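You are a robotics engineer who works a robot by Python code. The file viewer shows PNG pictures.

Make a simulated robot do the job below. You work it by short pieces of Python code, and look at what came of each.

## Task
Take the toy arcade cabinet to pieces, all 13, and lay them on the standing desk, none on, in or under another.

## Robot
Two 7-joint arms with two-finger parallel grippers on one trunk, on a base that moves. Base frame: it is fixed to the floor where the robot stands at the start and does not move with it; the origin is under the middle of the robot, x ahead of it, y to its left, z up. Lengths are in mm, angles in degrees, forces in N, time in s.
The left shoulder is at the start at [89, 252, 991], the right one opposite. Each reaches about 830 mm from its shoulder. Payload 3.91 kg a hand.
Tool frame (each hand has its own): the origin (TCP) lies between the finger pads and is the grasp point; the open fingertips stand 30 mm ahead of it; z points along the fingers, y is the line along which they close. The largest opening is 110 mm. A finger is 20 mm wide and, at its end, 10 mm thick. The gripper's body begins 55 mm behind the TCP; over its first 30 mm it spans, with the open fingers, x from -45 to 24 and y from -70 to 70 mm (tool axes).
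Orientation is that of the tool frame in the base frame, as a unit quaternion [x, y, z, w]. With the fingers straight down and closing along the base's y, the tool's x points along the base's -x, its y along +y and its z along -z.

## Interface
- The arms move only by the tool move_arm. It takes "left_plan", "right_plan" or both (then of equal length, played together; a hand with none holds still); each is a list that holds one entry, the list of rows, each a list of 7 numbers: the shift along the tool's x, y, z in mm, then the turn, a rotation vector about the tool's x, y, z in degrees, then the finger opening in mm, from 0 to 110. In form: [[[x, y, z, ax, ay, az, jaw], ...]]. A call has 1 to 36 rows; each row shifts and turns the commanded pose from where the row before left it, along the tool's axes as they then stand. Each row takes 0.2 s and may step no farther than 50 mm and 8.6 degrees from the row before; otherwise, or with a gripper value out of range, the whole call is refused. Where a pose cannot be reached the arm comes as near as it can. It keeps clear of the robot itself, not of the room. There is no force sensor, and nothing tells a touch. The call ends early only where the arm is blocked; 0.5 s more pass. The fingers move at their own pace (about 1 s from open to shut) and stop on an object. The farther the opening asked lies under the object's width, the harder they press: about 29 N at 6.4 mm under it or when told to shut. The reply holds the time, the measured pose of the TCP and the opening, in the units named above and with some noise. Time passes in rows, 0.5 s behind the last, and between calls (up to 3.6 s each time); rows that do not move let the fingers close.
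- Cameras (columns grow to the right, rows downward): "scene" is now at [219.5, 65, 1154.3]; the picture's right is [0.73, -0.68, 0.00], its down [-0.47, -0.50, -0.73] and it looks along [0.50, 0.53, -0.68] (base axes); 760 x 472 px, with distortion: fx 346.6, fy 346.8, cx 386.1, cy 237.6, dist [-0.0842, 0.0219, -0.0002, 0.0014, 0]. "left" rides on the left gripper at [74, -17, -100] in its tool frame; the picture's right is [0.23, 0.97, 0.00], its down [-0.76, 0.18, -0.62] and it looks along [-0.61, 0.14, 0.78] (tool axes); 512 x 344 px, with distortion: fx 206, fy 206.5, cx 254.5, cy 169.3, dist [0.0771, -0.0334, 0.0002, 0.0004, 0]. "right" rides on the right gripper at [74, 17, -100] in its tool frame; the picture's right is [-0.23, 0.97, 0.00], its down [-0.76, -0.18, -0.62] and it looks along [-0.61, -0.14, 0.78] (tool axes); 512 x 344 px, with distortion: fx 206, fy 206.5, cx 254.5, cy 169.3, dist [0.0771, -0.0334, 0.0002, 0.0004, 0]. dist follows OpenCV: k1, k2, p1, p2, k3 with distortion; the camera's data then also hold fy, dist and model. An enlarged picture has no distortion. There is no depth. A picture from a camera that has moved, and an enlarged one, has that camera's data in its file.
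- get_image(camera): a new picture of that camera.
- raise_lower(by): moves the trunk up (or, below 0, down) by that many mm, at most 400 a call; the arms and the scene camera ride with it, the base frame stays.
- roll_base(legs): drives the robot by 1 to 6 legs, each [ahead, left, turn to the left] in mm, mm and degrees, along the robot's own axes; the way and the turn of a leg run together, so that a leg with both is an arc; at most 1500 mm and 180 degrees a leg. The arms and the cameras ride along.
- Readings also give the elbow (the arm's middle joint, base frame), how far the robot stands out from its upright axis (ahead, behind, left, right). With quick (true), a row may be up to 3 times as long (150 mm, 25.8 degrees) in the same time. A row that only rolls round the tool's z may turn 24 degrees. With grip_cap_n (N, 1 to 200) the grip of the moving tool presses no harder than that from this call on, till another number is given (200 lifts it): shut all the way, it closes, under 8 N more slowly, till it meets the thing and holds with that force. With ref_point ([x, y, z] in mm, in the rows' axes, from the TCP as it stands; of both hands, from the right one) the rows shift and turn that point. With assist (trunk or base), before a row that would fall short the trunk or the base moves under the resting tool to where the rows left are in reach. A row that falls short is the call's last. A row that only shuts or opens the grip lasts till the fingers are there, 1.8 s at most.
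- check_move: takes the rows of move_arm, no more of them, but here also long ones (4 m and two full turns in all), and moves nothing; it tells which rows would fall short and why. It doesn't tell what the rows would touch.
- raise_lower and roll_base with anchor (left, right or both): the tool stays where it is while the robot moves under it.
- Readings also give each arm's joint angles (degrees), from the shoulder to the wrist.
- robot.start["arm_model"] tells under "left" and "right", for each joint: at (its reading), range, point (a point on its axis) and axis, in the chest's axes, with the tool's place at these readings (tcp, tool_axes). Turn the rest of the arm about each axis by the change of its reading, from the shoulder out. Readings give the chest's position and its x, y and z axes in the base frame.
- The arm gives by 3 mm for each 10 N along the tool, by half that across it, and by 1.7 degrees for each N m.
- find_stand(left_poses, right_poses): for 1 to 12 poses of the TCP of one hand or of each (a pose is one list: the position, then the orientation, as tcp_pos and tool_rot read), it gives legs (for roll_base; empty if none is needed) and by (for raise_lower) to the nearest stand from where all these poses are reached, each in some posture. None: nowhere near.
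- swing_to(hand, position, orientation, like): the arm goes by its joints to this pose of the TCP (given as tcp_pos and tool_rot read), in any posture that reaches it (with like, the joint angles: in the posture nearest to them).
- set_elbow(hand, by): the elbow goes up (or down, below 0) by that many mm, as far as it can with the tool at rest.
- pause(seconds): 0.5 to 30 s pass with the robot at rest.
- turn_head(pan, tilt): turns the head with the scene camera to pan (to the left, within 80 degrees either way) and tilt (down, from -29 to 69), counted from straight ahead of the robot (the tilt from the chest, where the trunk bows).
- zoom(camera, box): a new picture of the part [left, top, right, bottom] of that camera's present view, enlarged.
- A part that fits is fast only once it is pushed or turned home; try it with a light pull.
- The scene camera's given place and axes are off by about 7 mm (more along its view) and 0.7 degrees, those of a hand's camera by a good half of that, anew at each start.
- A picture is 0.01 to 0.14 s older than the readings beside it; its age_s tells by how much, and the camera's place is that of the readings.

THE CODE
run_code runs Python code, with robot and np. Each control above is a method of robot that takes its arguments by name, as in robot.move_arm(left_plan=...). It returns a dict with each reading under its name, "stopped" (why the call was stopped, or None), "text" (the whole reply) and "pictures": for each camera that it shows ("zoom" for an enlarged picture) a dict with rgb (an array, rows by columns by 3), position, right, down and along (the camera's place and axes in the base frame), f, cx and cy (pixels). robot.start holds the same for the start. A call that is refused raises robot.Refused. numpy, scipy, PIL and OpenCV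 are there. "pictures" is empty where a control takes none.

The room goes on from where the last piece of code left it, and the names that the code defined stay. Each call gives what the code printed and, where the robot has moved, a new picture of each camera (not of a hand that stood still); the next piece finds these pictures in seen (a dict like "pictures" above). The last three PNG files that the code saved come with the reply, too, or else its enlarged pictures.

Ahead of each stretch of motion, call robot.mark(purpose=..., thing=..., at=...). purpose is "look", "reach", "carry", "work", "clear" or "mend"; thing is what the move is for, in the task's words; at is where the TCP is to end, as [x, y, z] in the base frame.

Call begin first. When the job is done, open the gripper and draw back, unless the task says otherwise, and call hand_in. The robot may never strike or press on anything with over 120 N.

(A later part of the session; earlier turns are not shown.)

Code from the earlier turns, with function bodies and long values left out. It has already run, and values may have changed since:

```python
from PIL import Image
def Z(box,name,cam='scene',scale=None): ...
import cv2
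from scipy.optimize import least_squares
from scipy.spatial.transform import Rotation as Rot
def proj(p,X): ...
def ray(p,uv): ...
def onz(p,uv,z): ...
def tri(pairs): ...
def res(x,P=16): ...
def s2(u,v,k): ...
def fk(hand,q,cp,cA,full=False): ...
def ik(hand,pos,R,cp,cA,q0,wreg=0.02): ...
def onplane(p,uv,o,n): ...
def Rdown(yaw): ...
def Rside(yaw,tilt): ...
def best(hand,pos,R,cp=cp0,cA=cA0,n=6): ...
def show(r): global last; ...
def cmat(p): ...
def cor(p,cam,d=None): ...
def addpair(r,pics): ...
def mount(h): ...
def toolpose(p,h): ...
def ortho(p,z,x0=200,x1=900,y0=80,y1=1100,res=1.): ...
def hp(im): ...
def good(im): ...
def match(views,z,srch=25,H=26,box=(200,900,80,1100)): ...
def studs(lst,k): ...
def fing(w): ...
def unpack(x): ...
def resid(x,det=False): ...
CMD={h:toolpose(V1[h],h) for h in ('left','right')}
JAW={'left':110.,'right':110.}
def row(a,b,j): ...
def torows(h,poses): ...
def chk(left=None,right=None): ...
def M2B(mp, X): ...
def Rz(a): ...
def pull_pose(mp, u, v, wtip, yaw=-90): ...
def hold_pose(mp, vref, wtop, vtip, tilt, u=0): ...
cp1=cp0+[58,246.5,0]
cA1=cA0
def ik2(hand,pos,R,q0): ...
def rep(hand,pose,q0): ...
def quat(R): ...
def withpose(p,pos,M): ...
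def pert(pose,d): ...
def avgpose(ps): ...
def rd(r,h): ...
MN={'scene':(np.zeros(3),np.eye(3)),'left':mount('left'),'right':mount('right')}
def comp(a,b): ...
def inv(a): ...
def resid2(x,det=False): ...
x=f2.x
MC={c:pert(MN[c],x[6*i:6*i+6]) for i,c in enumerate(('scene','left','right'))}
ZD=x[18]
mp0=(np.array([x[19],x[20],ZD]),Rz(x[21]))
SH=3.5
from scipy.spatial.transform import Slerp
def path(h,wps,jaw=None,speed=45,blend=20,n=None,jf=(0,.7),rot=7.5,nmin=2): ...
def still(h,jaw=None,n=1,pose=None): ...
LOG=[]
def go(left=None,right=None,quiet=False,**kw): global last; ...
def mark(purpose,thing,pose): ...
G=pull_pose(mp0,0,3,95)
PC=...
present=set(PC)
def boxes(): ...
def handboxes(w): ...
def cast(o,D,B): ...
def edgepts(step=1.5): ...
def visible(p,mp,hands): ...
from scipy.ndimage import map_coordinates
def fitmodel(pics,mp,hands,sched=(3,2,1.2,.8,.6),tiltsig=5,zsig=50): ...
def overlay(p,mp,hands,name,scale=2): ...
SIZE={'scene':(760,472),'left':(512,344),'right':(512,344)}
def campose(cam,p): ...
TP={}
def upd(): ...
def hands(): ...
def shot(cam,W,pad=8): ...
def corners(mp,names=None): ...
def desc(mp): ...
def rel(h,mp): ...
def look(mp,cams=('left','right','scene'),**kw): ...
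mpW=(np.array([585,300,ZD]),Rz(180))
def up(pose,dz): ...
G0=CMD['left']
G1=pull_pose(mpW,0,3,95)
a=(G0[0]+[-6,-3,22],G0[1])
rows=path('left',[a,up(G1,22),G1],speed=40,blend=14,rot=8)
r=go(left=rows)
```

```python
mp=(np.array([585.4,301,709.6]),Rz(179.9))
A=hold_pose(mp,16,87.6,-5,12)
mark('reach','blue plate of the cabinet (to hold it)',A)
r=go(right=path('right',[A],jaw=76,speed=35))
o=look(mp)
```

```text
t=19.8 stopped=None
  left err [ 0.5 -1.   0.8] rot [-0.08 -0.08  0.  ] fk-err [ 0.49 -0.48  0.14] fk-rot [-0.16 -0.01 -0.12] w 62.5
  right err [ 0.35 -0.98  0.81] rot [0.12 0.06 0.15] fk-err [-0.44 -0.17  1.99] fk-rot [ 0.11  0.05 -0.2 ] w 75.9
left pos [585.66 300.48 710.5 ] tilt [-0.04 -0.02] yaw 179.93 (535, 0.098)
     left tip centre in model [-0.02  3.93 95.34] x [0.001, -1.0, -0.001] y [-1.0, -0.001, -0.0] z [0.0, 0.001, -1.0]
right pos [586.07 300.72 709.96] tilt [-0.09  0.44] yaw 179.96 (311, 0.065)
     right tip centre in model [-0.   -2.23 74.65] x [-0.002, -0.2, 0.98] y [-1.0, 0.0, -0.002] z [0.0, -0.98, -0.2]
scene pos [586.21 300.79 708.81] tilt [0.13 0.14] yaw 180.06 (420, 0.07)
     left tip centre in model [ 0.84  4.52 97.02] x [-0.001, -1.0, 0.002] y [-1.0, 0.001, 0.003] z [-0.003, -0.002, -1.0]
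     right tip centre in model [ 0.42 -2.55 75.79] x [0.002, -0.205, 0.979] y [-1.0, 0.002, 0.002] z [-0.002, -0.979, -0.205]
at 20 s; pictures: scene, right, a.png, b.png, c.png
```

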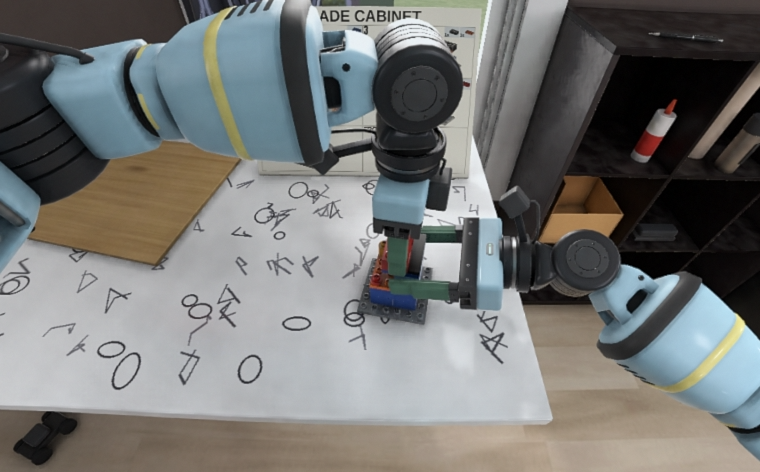

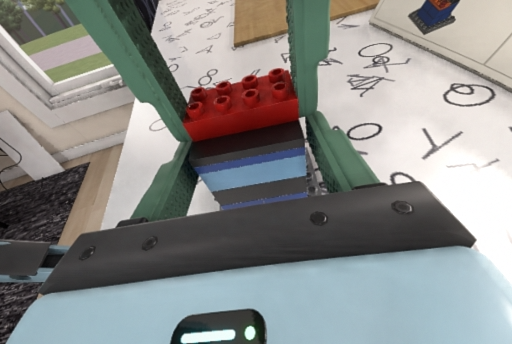

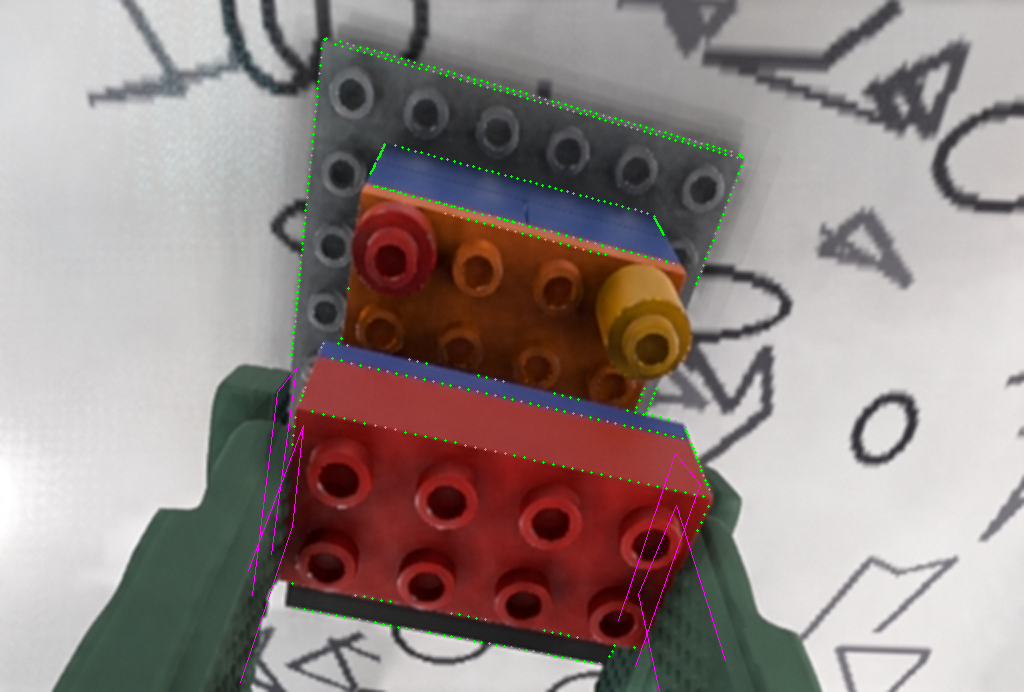

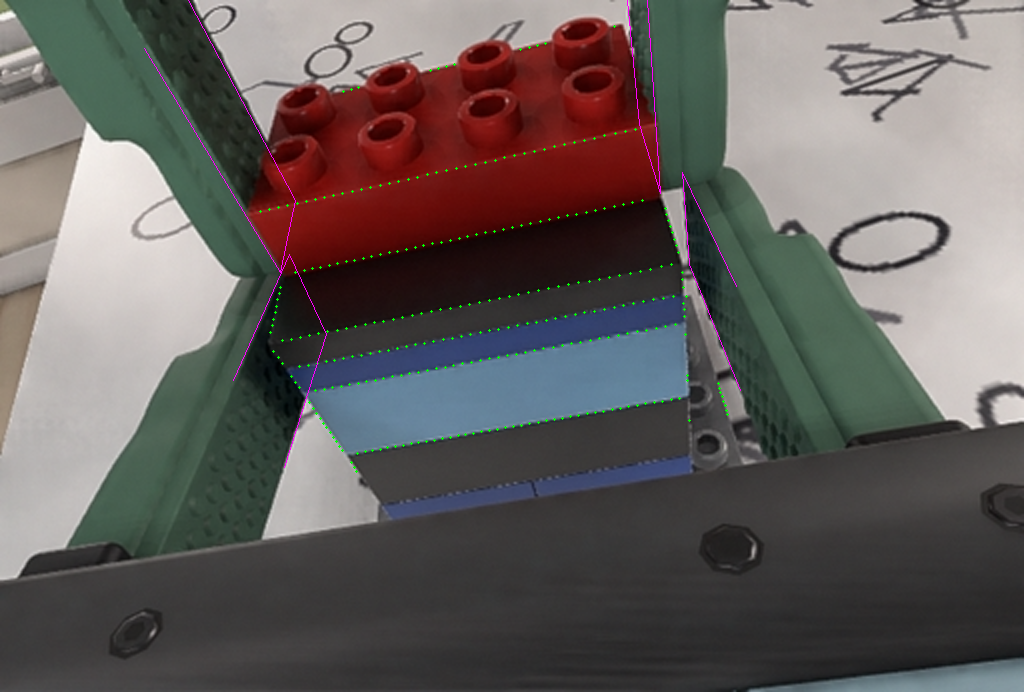

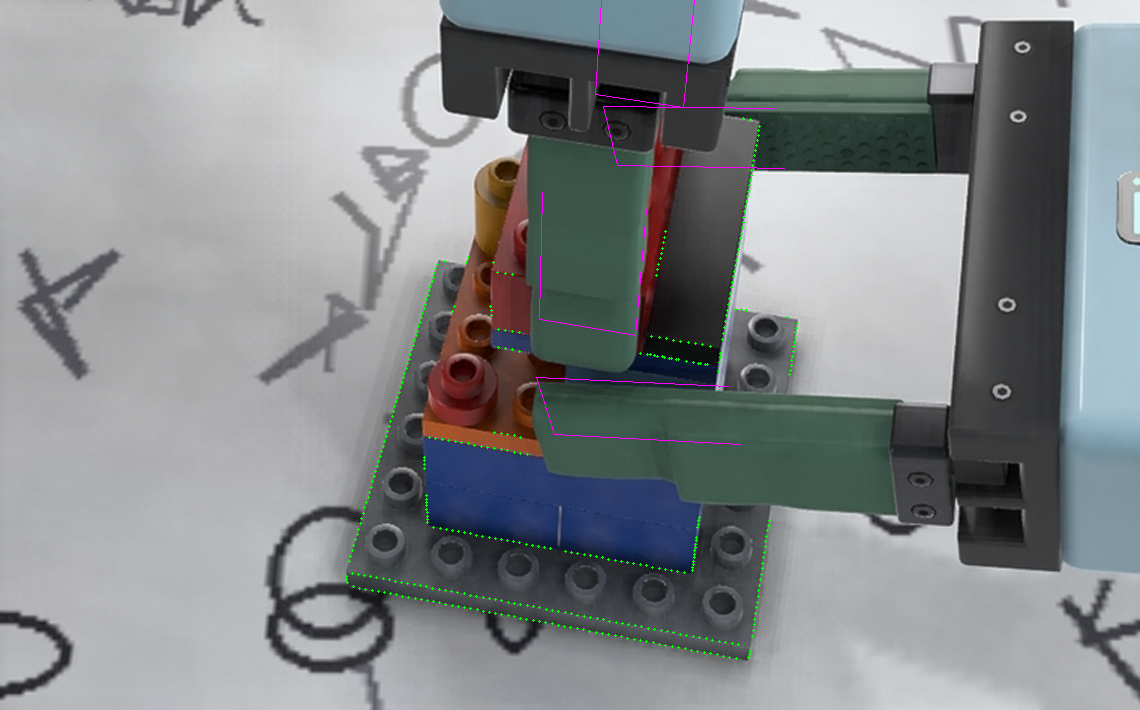

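```python
mark('work','red brick',up(CMD['left'],12))
go(right=still('right',76,pose=up(CMD['right'],-.6))+still('right',55,pose=up(CMD['right'],-.6)))
P0=CMD['left']
r=go(left=[(*up(P0,d),55) for d in (1.5,3.5,6,8.5,10.5,12)])
o=look(mp)
```

```text
t=20.5 stopped=None
  left err [ 0.4 -0.9  0.7] rot [-0.08 -0.08  0.  ] fk-err [ 0.49 -0.48  0.14] fk-rot [-0.16 -0.01 -0.12] w 62.5
  right err [-0.55 -0.68  2.01] rot [0.12 0.06 0.15] fk-err [-0.56 -0.46  0.63] fk-rot [ 0.07  0.09 -0.24] w 63.4
t=21.9 stopped=None
  left err [ 0.   0.7 -4.9] rot [ 0.16 -0.32  0.  ] fk-err [-0.08  0.05 -5.14] fk-rot [ 0.06 -0.17 -0.07] w 62.5
  right err [0.05 0.62 7.21] rot [ 1.04 -0.05  0.16] fk-err [-1.03  0.35  6.85] fk-rot [ 0.93 -0.09 -0.06] w 63.4
left pos [584.22 301.71 708.9 ] tilt [ 0.88 -0.71] yaw 179.97 (422, 0.098)
     left tip centre in model [  0.95   2.36 103.46] x [0.001, -1.0, -0.01] y [-1.0, -0.001, 0.02] z [-0.02, 0.01, -1.0]
right pos [566.57 342.11 698.27] tilt [  0.82 -13.08] yaw 181.04 (92, 0.043)
     right tip centre in model [-16.83  15.5   98.67] x [0.009, -0.41, 0.912] y [-1.0, 0.014, 0.016] z [-0.019, -0.912, -0.41]
scene pos [582.39 302.92 715.41] tilt [-0.33 -0.85] yaw 180.20 (375, 0.088)
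     left tip centre in model [-3.02  3.43 96.96] x [-0.004, -1.0, -0.012] y [-1.0, 0.004, -0.002] z [0.002, 0.012, -1.0]
     right tip centre in model [-3.09 -2.98 75.16] x [-0.004, -0.206, 0.979] y [-1.0, 0.003, -0.003] z [-0.002, -0.979, -0.206]
at 22 s; pictures: scene, right, left, a.png, b.png, c.png
```

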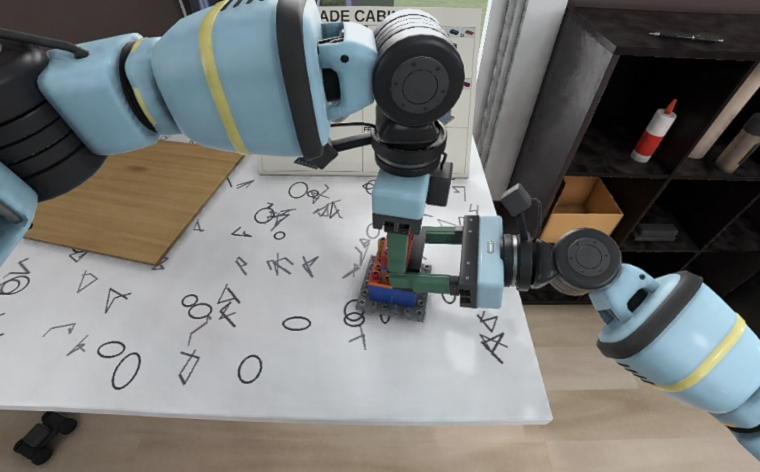

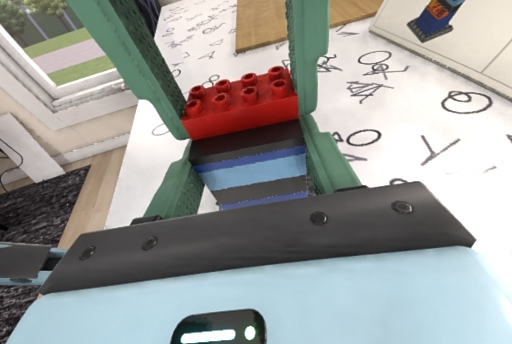

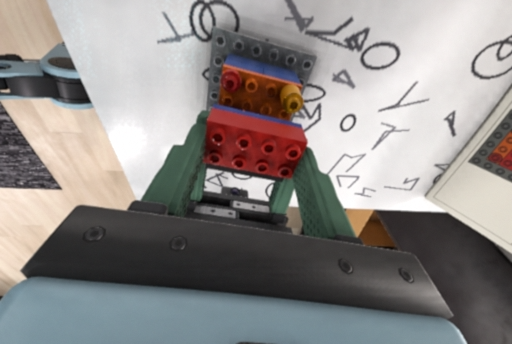

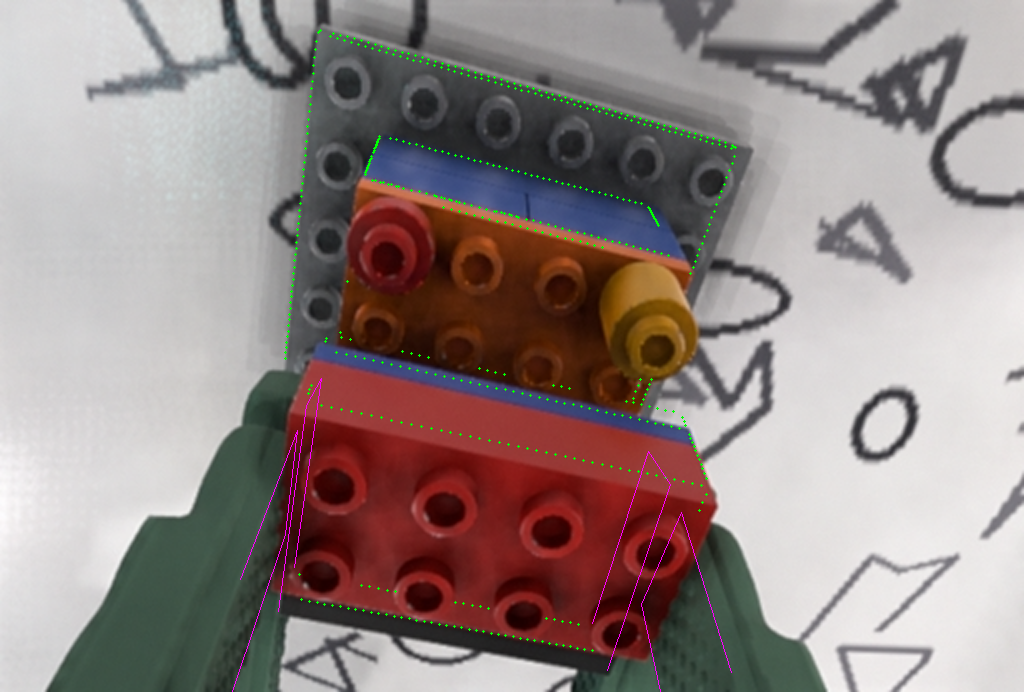

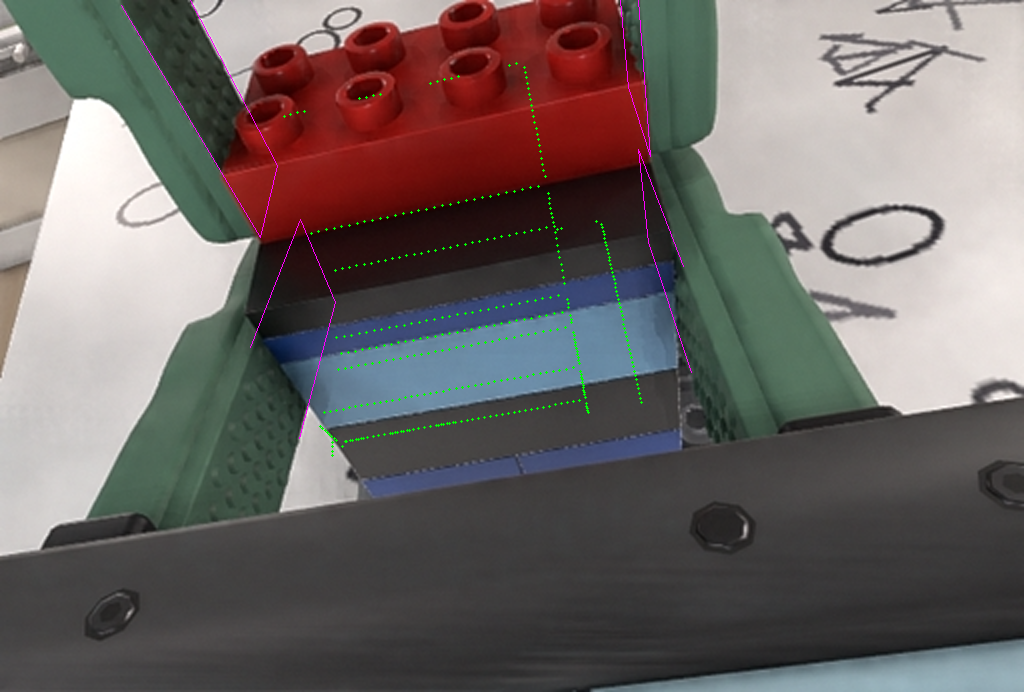

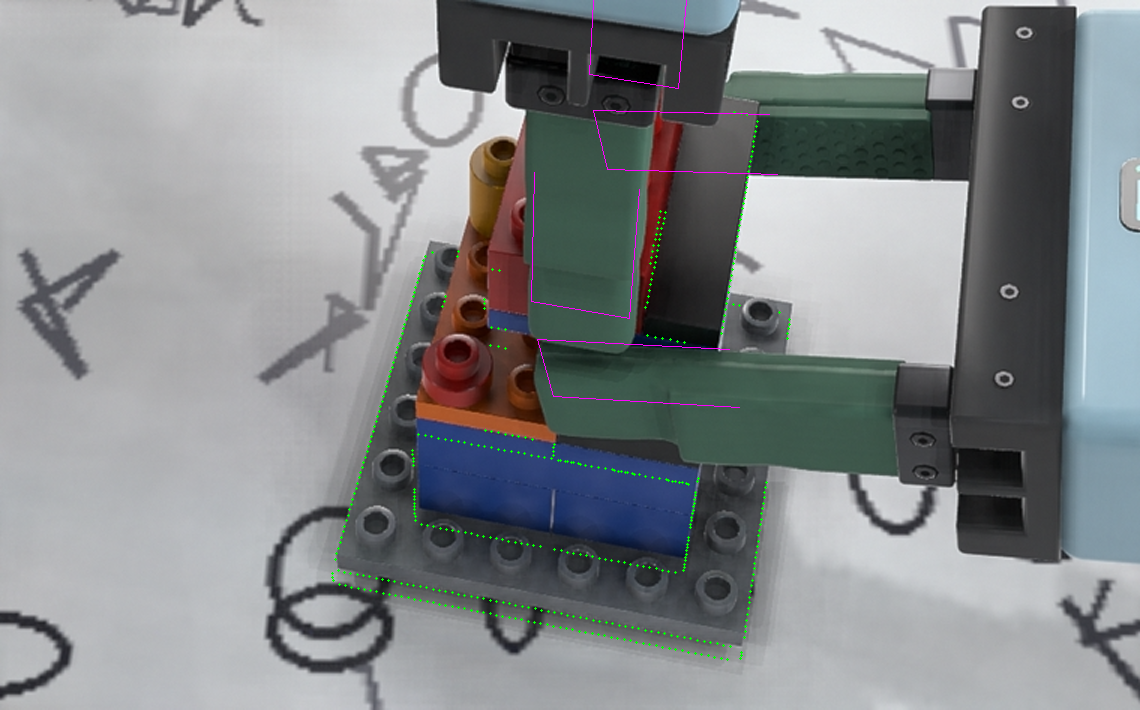

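```python
for d0 in (12,17,22):
    r=go(left=[(*up(P0,d0+d),55) for d in (2.5,5)])
    if rd(r,'right')[0][2]-CMD['right'][0][2]<3.5: break
```

```text
t=22.7 stopped=None
  left err [-0.3  0.5 -5.2] rot [-0.16  0.    0.  ] fk-err [ 0.43  0.09 -4.79] fk-rot [-0.29 -0.08 -0.23] w 62.5
  right err [0.05 1.02 9.21] rot [ 1.44 -0.23  0.12] fk-err [-0.08  1.1   8.9 ] fk-rot [ 1.38 -0.25 -0.17] w 63.6
t=24.2 stopped=None
  left err [-0.2 -0.4 -1.1] rot [-0.08  0.08  0.  ] fk-err [ 0.1   0.23 -0.79] fk-rot [-0.05  0.11 -0.23] w 62.5
  right err [-0.05  1.02  1.41] rot [-0.11  0.04 -0.08] fk-err [-0.15 -0.06 -0.01] fk-rot [-0.06  0.15 -0.19] w 63.3
at 24 s; pictures: scene, right, left
```

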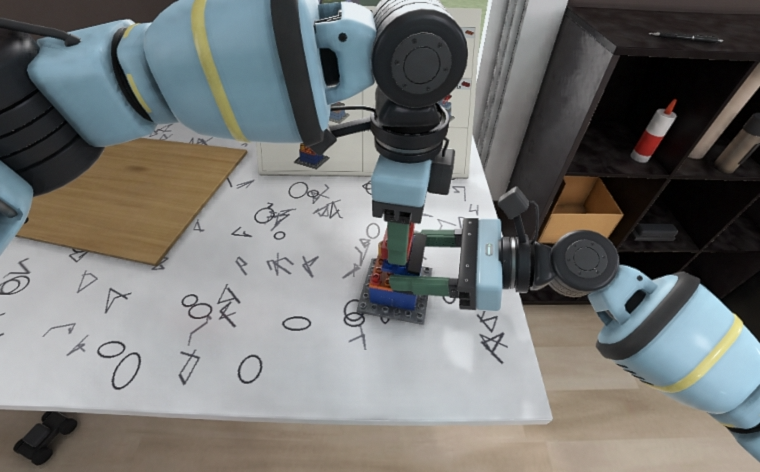

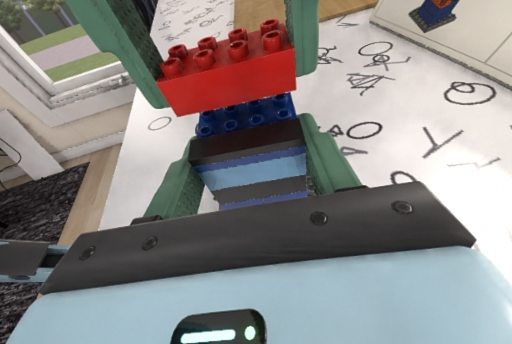

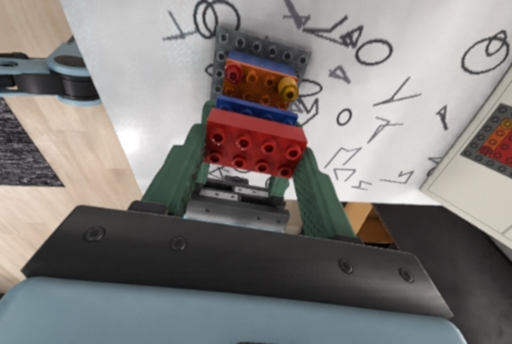

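```python
from contextlib import contextmanager
@contextmanager
def only(names):
    global present
    old=present;present=set(names)
    try: yield
    finally: present=old
def inhand(name,gp,mpg,fn='a.png'):
    """piece pose in the left hand; gp = tool pose and mpg = model pose at the grasp"""
    upd();m=comp(TP['left'],comp(inv(gp),mpg))
    with only([name]):
        p=shot('left',corners(m),pad=14);m,q=fitmodel([p],m,hands(),sched=(2,1.2,.8,.6),tiltsig=1);overlay(p,m,hands(),fn)
    print(name,'in hand',q,rel('left',m));return comp(inv(TP['left']),m)
present.discard('red')
T=inhand('red',P0,mp,'c.png')
o=look(mp,('right','scene'))
```

```text
red in hand (132, 0.034) tip centre in model [-0.18  4.05 95.29] x [0.002, -1.0, -0.005] y [-1.0, -0.002, 0.0] z [-0.0, 0.005, -1.0]
right pos [586.16 303.98 713.06] tilt [-0.48 -1.66] yaw 179.53 (238, 0.105)
     right tip centre in model [-0.07 -3.47 70.64] x [-0.007, -0.238, 0.971] y [-1.0, -0.006, -0.009] z [0.008, -0.971, -0.238]
scene pos [586.34 301.74 708.37] tilt [ 0.22 -0.63] yaw 180.15 (425, 0.046)
     left tip centre in model [  2.32   3.01 118.32] x [-0.003, -1.0, -0.011] y [-1.0, 0.003, 0.003] z [-0.003, 0.011, -1.0]
     right tip centre in model [ 0.95 -4.49 75.35] x [0.002, -0.22, 0.975] y [-1.0, 0.005, 0.004] z [-0.006, -0.975, -0.22]
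at 24 s; pictures: c.png, a.png, b.png
```

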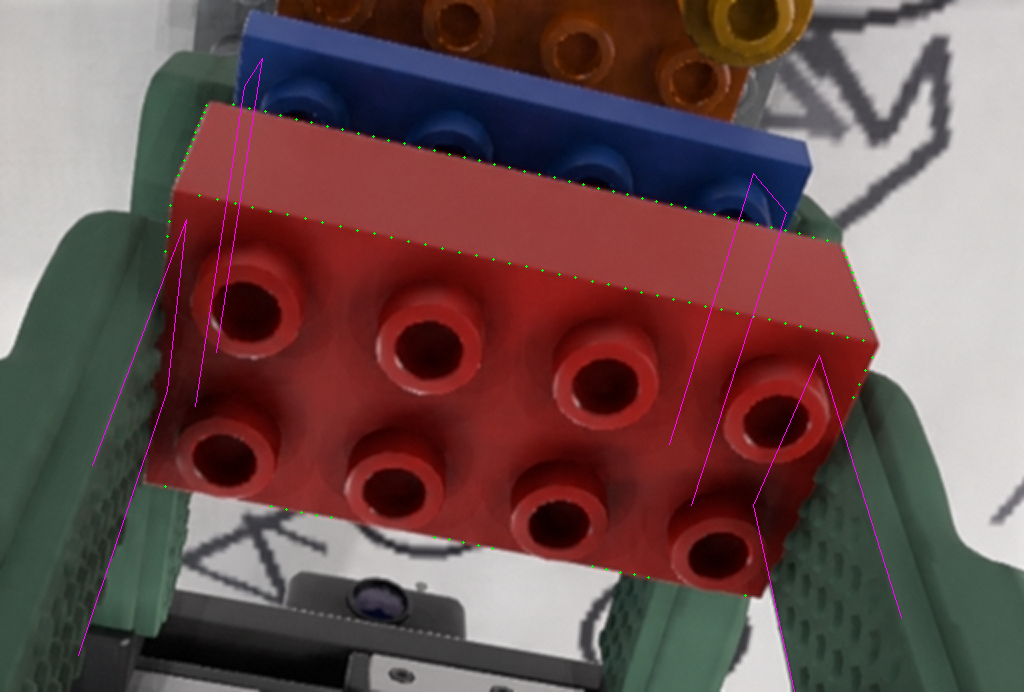

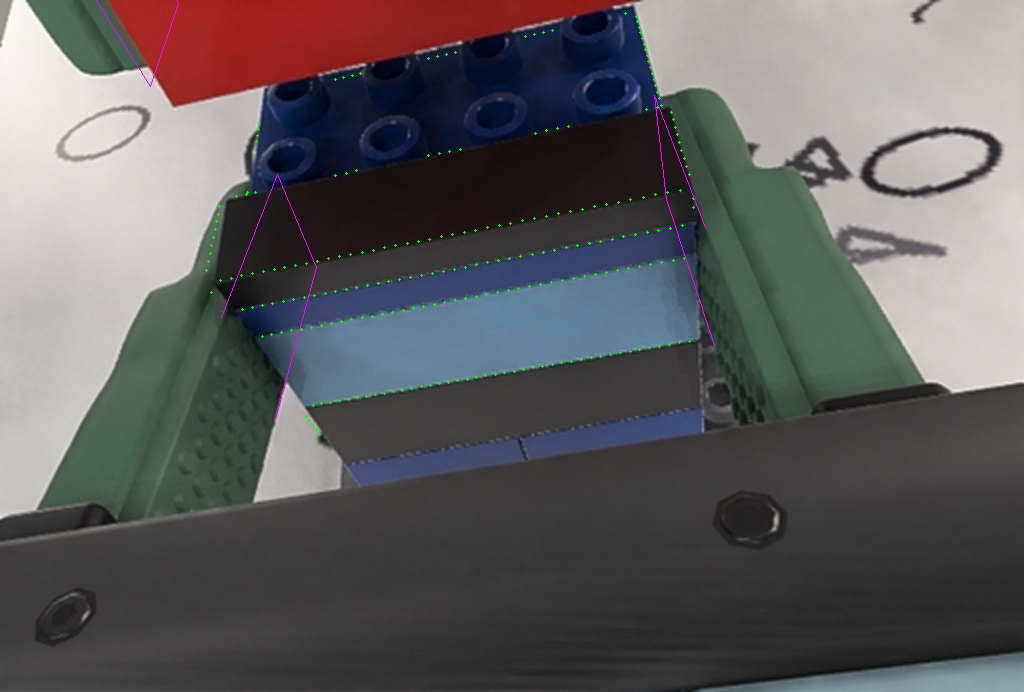

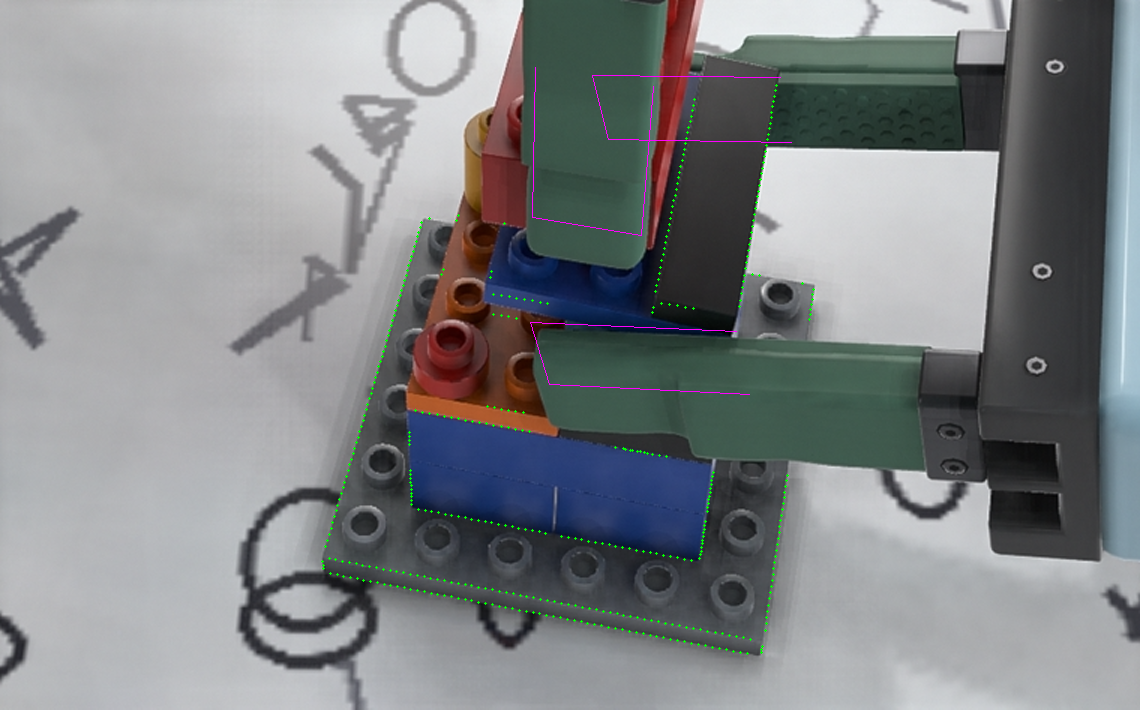

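```python
DZ=710.0
def slot_pose(name,T,xy,press=.4):
    """tool pose that stands the held piece (pose T in the tool) at xy, keeping the hand's yaw"""
    R=CMD['left'][1]; yaw=np.degrees(np.arctan2(R[1,0],R[0,0])); R=Rdown(round(yaw/90)*90)
    b=PC[name]; c=M2B(T,[(b[0]+b[1])/2,(b[2]+b[3])/2,b[4]])
    return np.array([xy[0],xy[1],DZ-press])-R@c,R
def carry_rows(S_,first=None,clear=32,speed=45):
    a=CMD['left']; w=[] if first is None else list(first)
    return path('left',w+[up(S_,clear),S_],speed=speed,blend=25)
mp=(np.array([585.7,301.6,709.7]),Rz(179.9))
B=hold_pose(mp,32,81.2,-2,12)
Sp=slot_pose('red',T,(680,600))
Lr=carry_rows(Sp,first=[(CMD['left'][0]+[10,70,8],CMD['left'][1])])
a=CMD['right']
Rr=still('right',n=2)+still('right',71,n=1)+[(*a,71)]+[(a[0]+(B[0]-a[0])*k,B[1],71) for k in (.3,.75,1)]+[(*B,71),(*B,55)]
print(len(Lr),len(Rr),Sp[0])
mark('carry','red brick',Sp)
r=go(left=Lr,right=Rr)
def leave(Sp,jaw,target,via_z,jaw2=None,right=None,open_rows=1):
    r0=still('left',jaw,n=open_rows); keep=(CMD['left'],JAW['left']); JAW['left']=jaw
    w=[up(Sp,40),(np.array([target[0][0]+(Sp[0][0]-target[0][0])*.25,target[0][1]+(Sp[0][1]-target[0][1])*.25,via_z]),target[1]),target]
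    rows=path('left',w,jaw=jaw2,speed=48,blend=25,jf=(.3,.8)); JAW['left']=keep[1]
    return r0,rows
pre=pull_pose(mp,0,23,108)
r0,rows=leave(Sp,76,pre,pre[0][2]+14)
mark('clear','red brick',up(Sp,40)); go(left=r0,quiet=True)
mark('reach','black tile',pre); go(left=rows)
o=look(mp,('left','right','scene'),tiltsig=.3)
```

```text
11 9 [680.18 595.92 745.26]
t=26.8 stopped=None
  left err [-1.08 -3.22  0.94] rot [0.   0.16 0.  ] fk-err [ 0.7  -3.68  0.38] fk-rot [ 0.02  0.07 -0.34] w 62.5
  right err [-1.05 -0.98 -0.33] rot [ 0.05  0.1  -0.03] fk-err [-0.25 -1.49  1.17] fk-rot [ 0.    0.1  -0.36] w 63.5
t=30.8 stopped=None
  left err [-0.06 -0.1  -2.  ] rot [0.  0.  0.1] fk-err [ 0.77 -1.01 -6.7 ] fk-rot [ 0.01  0.29 -0.13] w 76.5
  right err [-0.85 -0.88 -0.33] rot [0.   0.05 0.04] fk-err [-0.85 -1.29 -3.97] fk-rot [ 0.02  0.32 -0.23] w 63.5
left pos [584.47 301.83 710.  ] tilt [ 0.13 -0.92] yaw 179.89 (490, 0.071)
     left tip centre in model [ -1.59  21.36 106.58] x [0.002, -1.0, -0.016] y [-1.0, -0.003, 0.003] z [-0.003, 0.016, -1.0]
right pos [585.72 302.44 709.7 ] tilt [-0.33 -0.37] yaw 179.53 (292, 0.064)
     right tip centre in model [ 0.24  0.95 64.3 ] x [-0.005, -0.214, 0.977] y [-1.0, -0.006, -0.007] z [0.008, -0.977, -0.214]
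scene pos [585.55 301.15 708.4 ] tilt [0.09 0.07] yaw 179.90 (341, 0.054)
     left tip centre in model [ -0.58  22.51 107.81] x [0.002, -1.0, 0.002] y [-1.0, -0.002, 0.002] z [-0.002, -0.002, -1.0]
     right tip centre in model [ 0.55  0.15 65.59] x [0.001, -0.206, 0.978] y [-1.0, -0.0, 0.001] z [0.0, -0.979, -0.206]
at 31 s; pictures: scene, right, left, a.png, b.png, c.png
```

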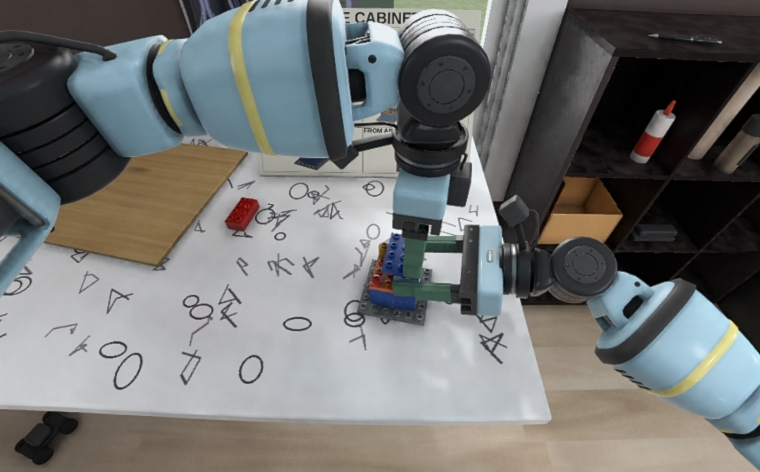

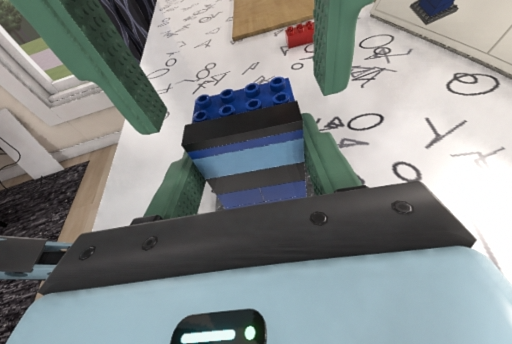

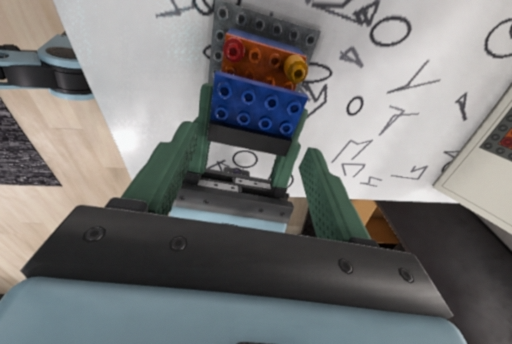

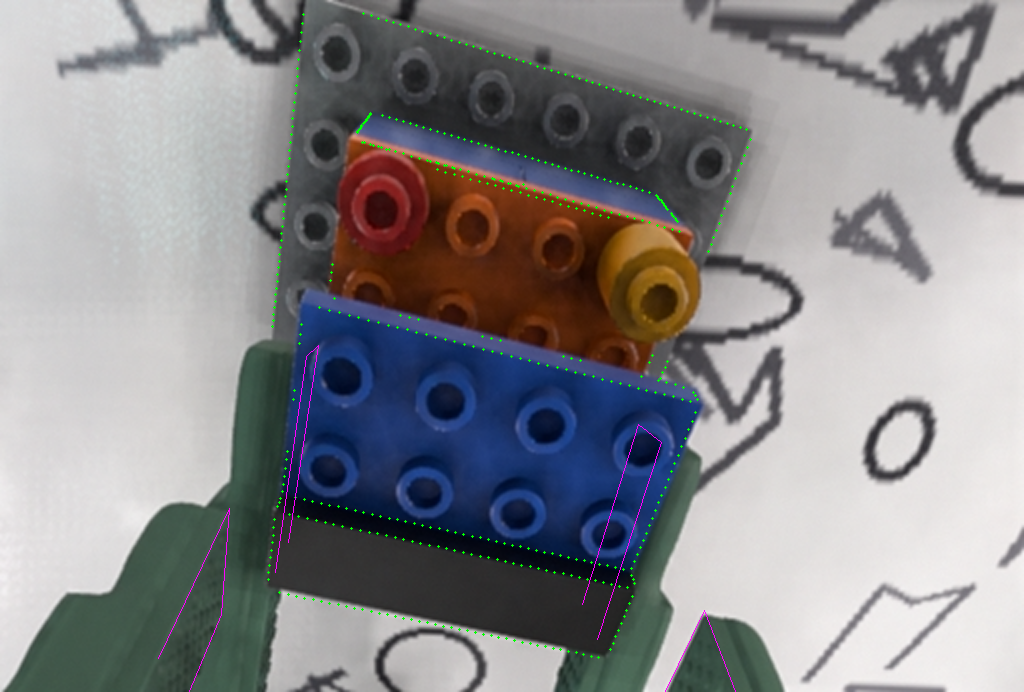

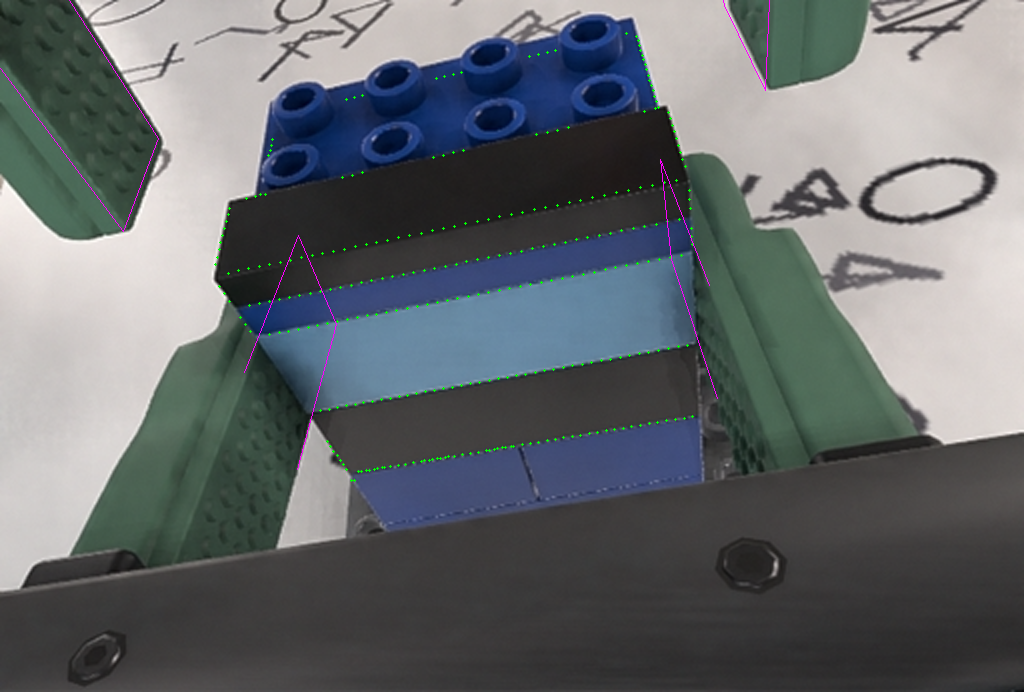

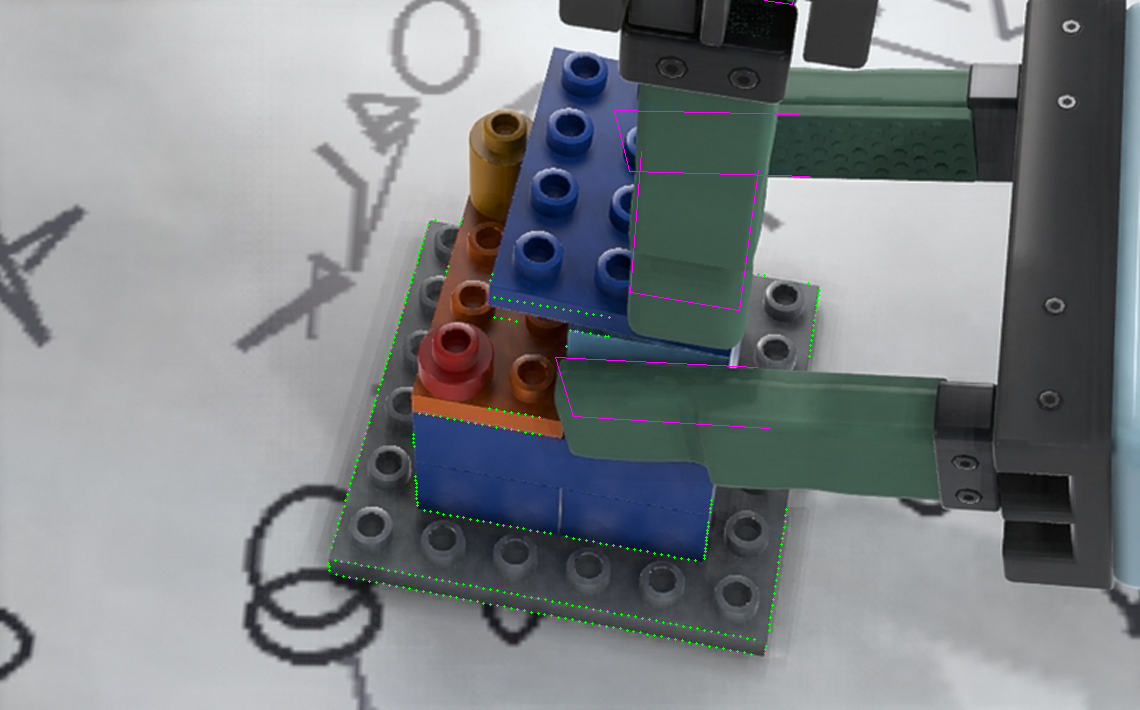

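```python
def fitmodel(pics,mp,hands,sched=(3,2,1.2,.8,.6),tiltsig=5,zsig=50,lock=False):
    for Rmm in sched:
        obs=[]
        for p in pics:
            X,T=visible(p,mp,hands)
            if len(X)==0: continue
            W=M2B(mp,X);uv=proj(p,W);tt=proj(p,M2B(mp,X+T*.5))-uv;nn=np.c_[-tt[:,1],tt[:,0]];nn/=np.linalg.norm(nn,axis=1)[:,None]
            k=p['f']/np.mean((W-p['position'])@p['along']);im=cv2.GaussianBlur(np.sqrt(p['rgb'].astype(np.float32)/255),(0,0),1.0)
            ss=np.arange(-Rmm*k-1,Rmm*k+1.01,.25);Q=uv[:,None]+ss[None,:,None]*nn[:,None]
            tg=np.c_[nn[:,1],-nn[:,0]]
            v=sum(np.stack([map_coordinates(im[...,c],[Q[...,1]+e*tg[:,1:],Q[...,0]+e*tg[:,:1]],order=1,mode='nearest') for c in range(3)],-1) for e in (-2,0,2))/3
            g=np.linalg.norm(v[:,4:]-v[:,:-4],axis=2);sm=ss[2:-2];j=(g*np.exp(-.8*(sm/(Rmm*k))**2)).argmax(1);gm=g[np.arange(len(j)),j]
            ok=(gm>.012)&(j>0)&(j<len(sm)-1)
            obs.append((p,X[ok],(uv+sm[j][:,None]*nn)[ok],nn[ok],k,np.minimum(1,gm[ok]/.04)))
        def mk(d):
            rv=np.r_[0,0,d[3]] if lock else d[3:]
            return mp[0]+d[:3],Rot.from_rotvec(np.radians(rv)).as_matrix()@mp[1]
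        def r(d):
            m=mk(d);return np.concatenate([((proj(p,M2B(m,X))-q)*nn).sum(1)/k*w/.15 for p,X,q,nn,k,w in obs]+[d*.3])
        f=least_squares(r,np.zeros(4 if lock else 6),loss='cauchy',f_scale=max(1,Rmm*1.5));mp=mk(f.x)
    return mp,(len(f.fun),round(float(np.median(np.abs(f.fun))*.15),3),round(float((np.abs(f.fun)<1.7).mean()),2))
def look(mp,cams=('left','right','scene'),lock=True,**kw):
    upd();out={};P=[shot(c,corners(mp)) for c in cams]
    mj,q=fitmodel(P,mp,hands(),lock=lock,sched=(4,3,2,1.5,1));print('joint',desc(mj),q);out['joint']=mj
    for h in ('left','right'): print('    ',h,rel(h,mj),'| TP-CMD',TP[h][0]-CMD[h][0])
    for c,nm,p in zip(cams,'abc',P):
        m,q=fitmodel([p],mj,hands(),lock=lock,sched=(1.5,1,.7,.6));out[c]=m;overlay(p,m,hands(),nm+'.png',2 if c!='scene' else 1.5)
        print(c,desc(m),q,'' if c=='scene' else rel(c,m)[:45])
    return out
o=look(mp)
```

```text
joint pos [584.64 301.28 710.12] tilt [0. 0.] yaw 180.11 (1154, 0.187, 0.6)
     left tip centre in model [ -1.58  22.52 106.11] x [-0.001, -1.0, 0.0] y [-1.0, 0.001, 0.001] z [-0.001, -0.0, -1.0] | TP-CMD [ 0.58  0.15 -1.47]
     right tip centre in model [-0.46  0.2  63.87] x [-0.001, -0.207, 0.978] y [-1.0, 0.003, -0.001] z [-0.003, -0.978, -0.207] | TP-CMD [-0.59 -0.45  0.08]
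left pos [584.51 301.66 712.25] tilt [0. 0.] yaw 179.95 (517, 0.112, 0.77) tip centre in model [ -1.77  22.9  103.98] x 
right pos [585.15 302.17 709.28] tilt [0. 0.] yaw 179.80 (291, 0.071, 0.88) tip centre in model [ 0.05  1.1  64.71] x [-0
scene pos [585.51 301.12 708.55] tilt [0. 0.] yaw 179.90 (344, 0.04, 0.97)
at 31 s; pictures: a.png, b.png, c.png
```

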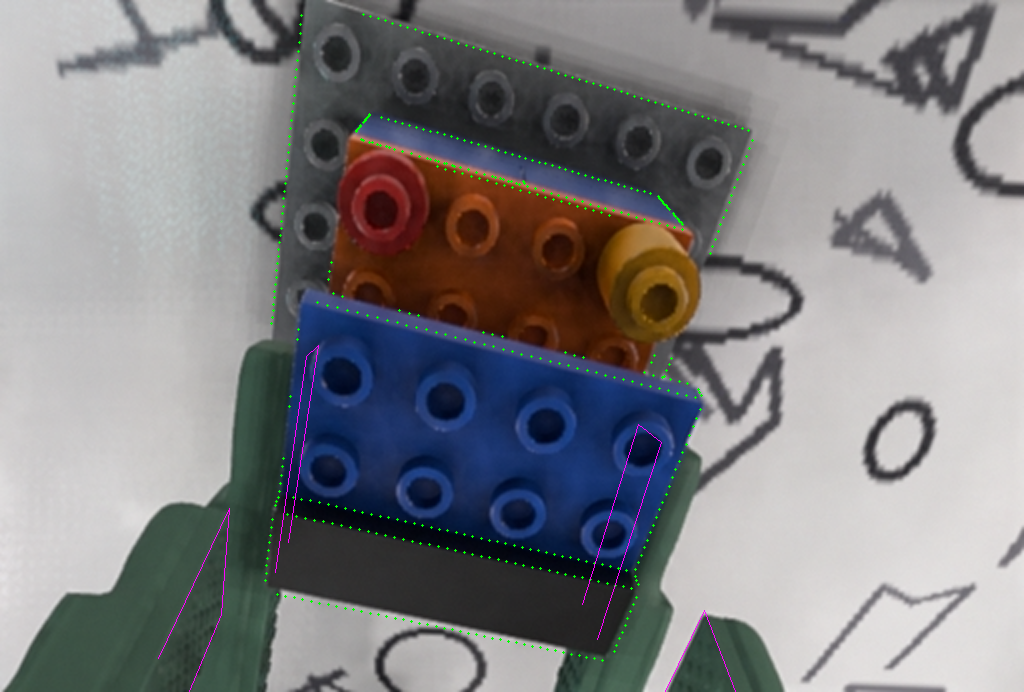

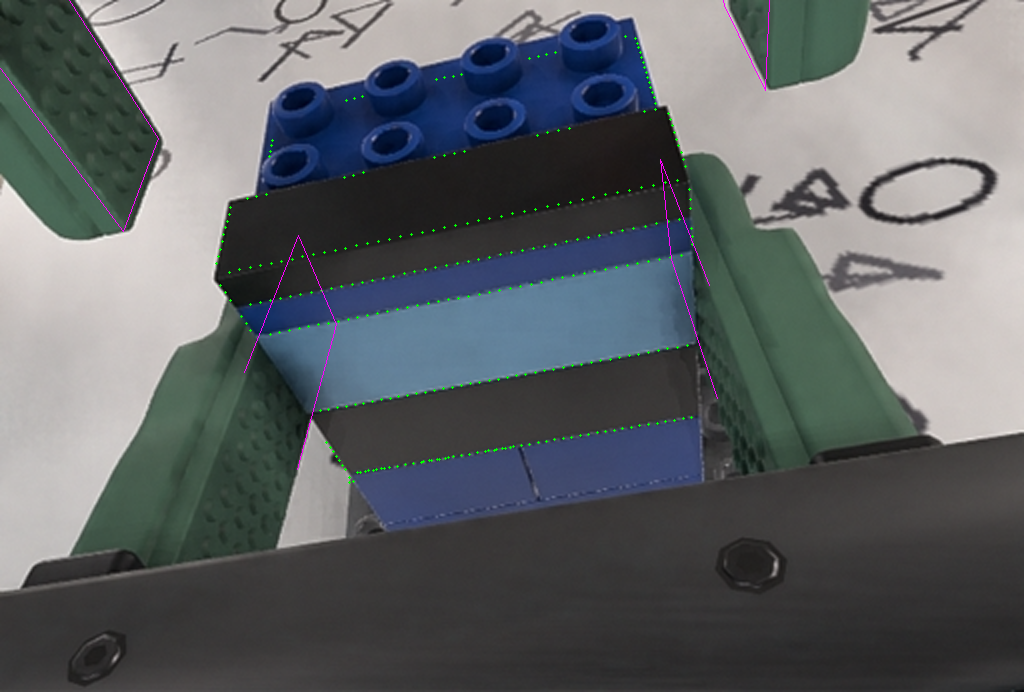

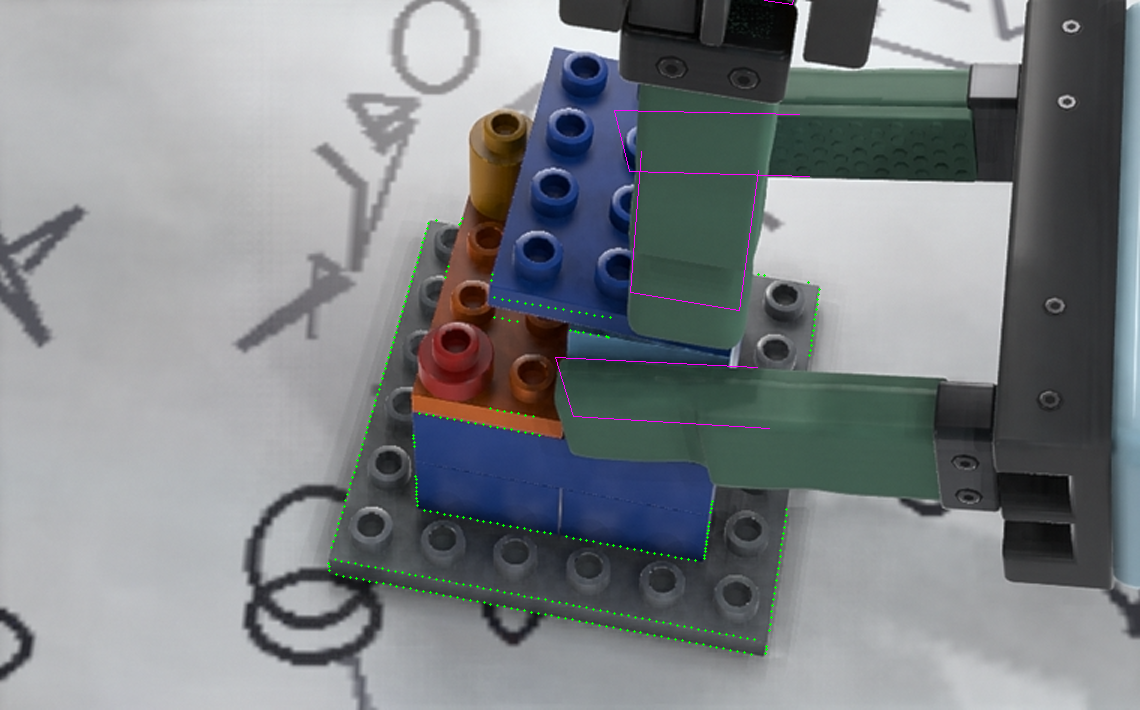

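```python
pL=shot('left',corners(mp))
l=[((24-16*i,-8,93.1),q) for i,q in enumerate([(343,377),(446,402),(548,427),(645,450)])]+[((24-16*i,8,93.1),q) for i,q in enumerate([(328,470),(424,493),(517,515),(608,537)])]
l+=[((40-16*i,-40,9.9),q) for i,q in enumerate([(336,53),(415,75),(491,97),(565,119),(638,140),(709,161)])]+[((24,-24,61.1),(380,208)),((8,-24,54.7),(472,224)),((-8,-24,54.7),(557,247)),((-24,-24,73.9),(659,301))]
X,u=studs(l,2)
def pnp(p,X,u,mp,lock=False):
    def mk(d): return mp[0]+d[:3],Rot.from_rotvec(np.radians(np.r_[0,0,d[3]] if lock else d[3:])).as_matrix()@mp[1]
    f=least_squares(lambda d:(proj(p,M2B(mk(d),X))-u).ravel(),np.zeros(4 if lock else 6),loss='soft_l1');return mk(f.x),np.sqrt((f.fun**2).mean())
for lock in (False,True):
    m,e=pnp(pL,X,u,mp,lock);print(desc(m),e,rel('left',m))
m2,q=fitmodel([pL],m,hands(),lock=True,sched=(.6,.5));print(desc(m2),q,rel('left',m2))
overlay(pL,m2,hands(),'a.png')
# automatic stud centres
def studpts(p,mp,hands):
    B,C=boxes();X=np.array([[(b[0,0]+b[1,0])/2,(b[0,1]+b[1,1])/2,b[1,2]] for b in B if abs(b[1,2]-b[0,2]-SH)<.01])
    o=(p['position']-mp[0])@mp[1];ok=np.ones(len(X),bool)
    for off in ([4.5,0,0],[-4.5,0,0],[0,4.5,0],[0,-4.5,0],[0,0,0]):
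        d=X+off-o;L=np.linalg.norm(d,axis=1);d/=L[:,None];ok&=cast(o,d,B)[0]>L-.5
        for hp_,w in hands: ok&=cast((p['position']-hp_[0])@hp_[1],d@mp[1].T@hp_[1],handboxes(w))[0]>L
    for n in present:
        b=PC[n];ok&=~((X[:,0]>b[0])&(X[:,0]<b[1])&(X[:,1]>b[2])&(X[:,1]<b[3])&(X[:,2]>b[4])&(X[:,2]<b[5]))
    X=X[ok];g=np.sqrt(p['rgb'].astype(np.float32)/255).sum(2);g=cv2.GaussianBlur(g,(0,0),.8);H,W=g.shape;out=[]
    th=np.linspace(0,2*np.pi,24,endpoint=False);ring=np.c_[np.cos(th),np.sin(th),0*th];D=np.array([(a,b,0) for a in np.arange(-3,3.01,.15) for b in np.arange(-3,3.01,.15)])
    for x in X:
        c=proj(p,M2B(mp,x))[0]
        if min(c[0],c[1],W-c[0],H-c[1])<20: continue
        def sm(r):
            q=proj(p,M2B(mp,(x+D[:,None]+r*ring[None]).reshape(-1,3)));return map_coordinates(g,[q[:,1],q[:,0]],order=1,mode='nearest').reshape(len(D),-1)
        dd=sm(3.5)-sm(2.4);s=np.tanh(dd/.12).mean(1);j=s.argmax()
        if s[j]>.25:
            wj=np.maximum(0,s-.93*s[j])*(np.linalg.norm(D-D[j],axis=1)<1);out.append((x,proj(p,M2B(mp,x+wj@D/wj.sum()))[0],s[j]))
    return np.array([a[0] for a in out]),np.array([a[1] for a in out]),np.array([a[2] for a in out])
Xs,us,ss=studpts(pL,mp,hands());print(len(Xs),ss)
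for lock in (False,True):
    m,e=pnp(pL,Xs,us,mp,lock);print(desc(m),e,rel('left',m))
```

```text
pos [584.19 302.85 712.96] tilt [ 0.17 -0.95] yaw 179.81 1.4708119843827632 tip centre in model [ -1.83  22.37 103.66] x [0.004, -1.0, -0.016] y [-1.0, -0.004, 0.004] z [-0.004, 0.016, -1.0]
pos [584.21 302.56 715.16] tilt [0. 0.] yaw 179.95 1.5263811224670003 tip centre in model [ -2.08  23.79 101.07] x [0.001, -1.0, 0.0] y [-1.0, -0.001, 0.001] z [-0.001, -0.0, -1.0]
pos [584.37 302.16 713.62] tilt [0. 0.] yaw 179.78 (484, 0.079, 0.89) tip centre in model [ -1.98  23.39 102.61] x [0.004, -1.0, 0.0] y [-1.0, -0.004, 0.001] z [-0.001, -0.0, -1.0]
18 [1.   0.99 0.98 0.98 0.99 1.   1.   1.   1.   1.   1.   1.   1.   1.   1.   0.97 1.   1.  ]
pos [584.43 302.72 712.83] tilt [-0.   -0.86] yaw 179.86 1.1122849817022529 tip centre in model [ -1.89  22.4  103.74] x [0.003, -1.0, -0.015] y [-1.0, -0.003, 0.001] z [-0.001, 0.015, -1.0]
pos [584.21 302.38 714.73] tilt [0. 0.] yaw 179.84 1.2460119276921626 tip centre in model [ -2.12  23.61 101.49] x [0.003, -1.0, 0.0] y [-1.0, -0.003, 0.001] z [-0.001, -0.0, -1.0]
at 31 s; pictures: a.png
```

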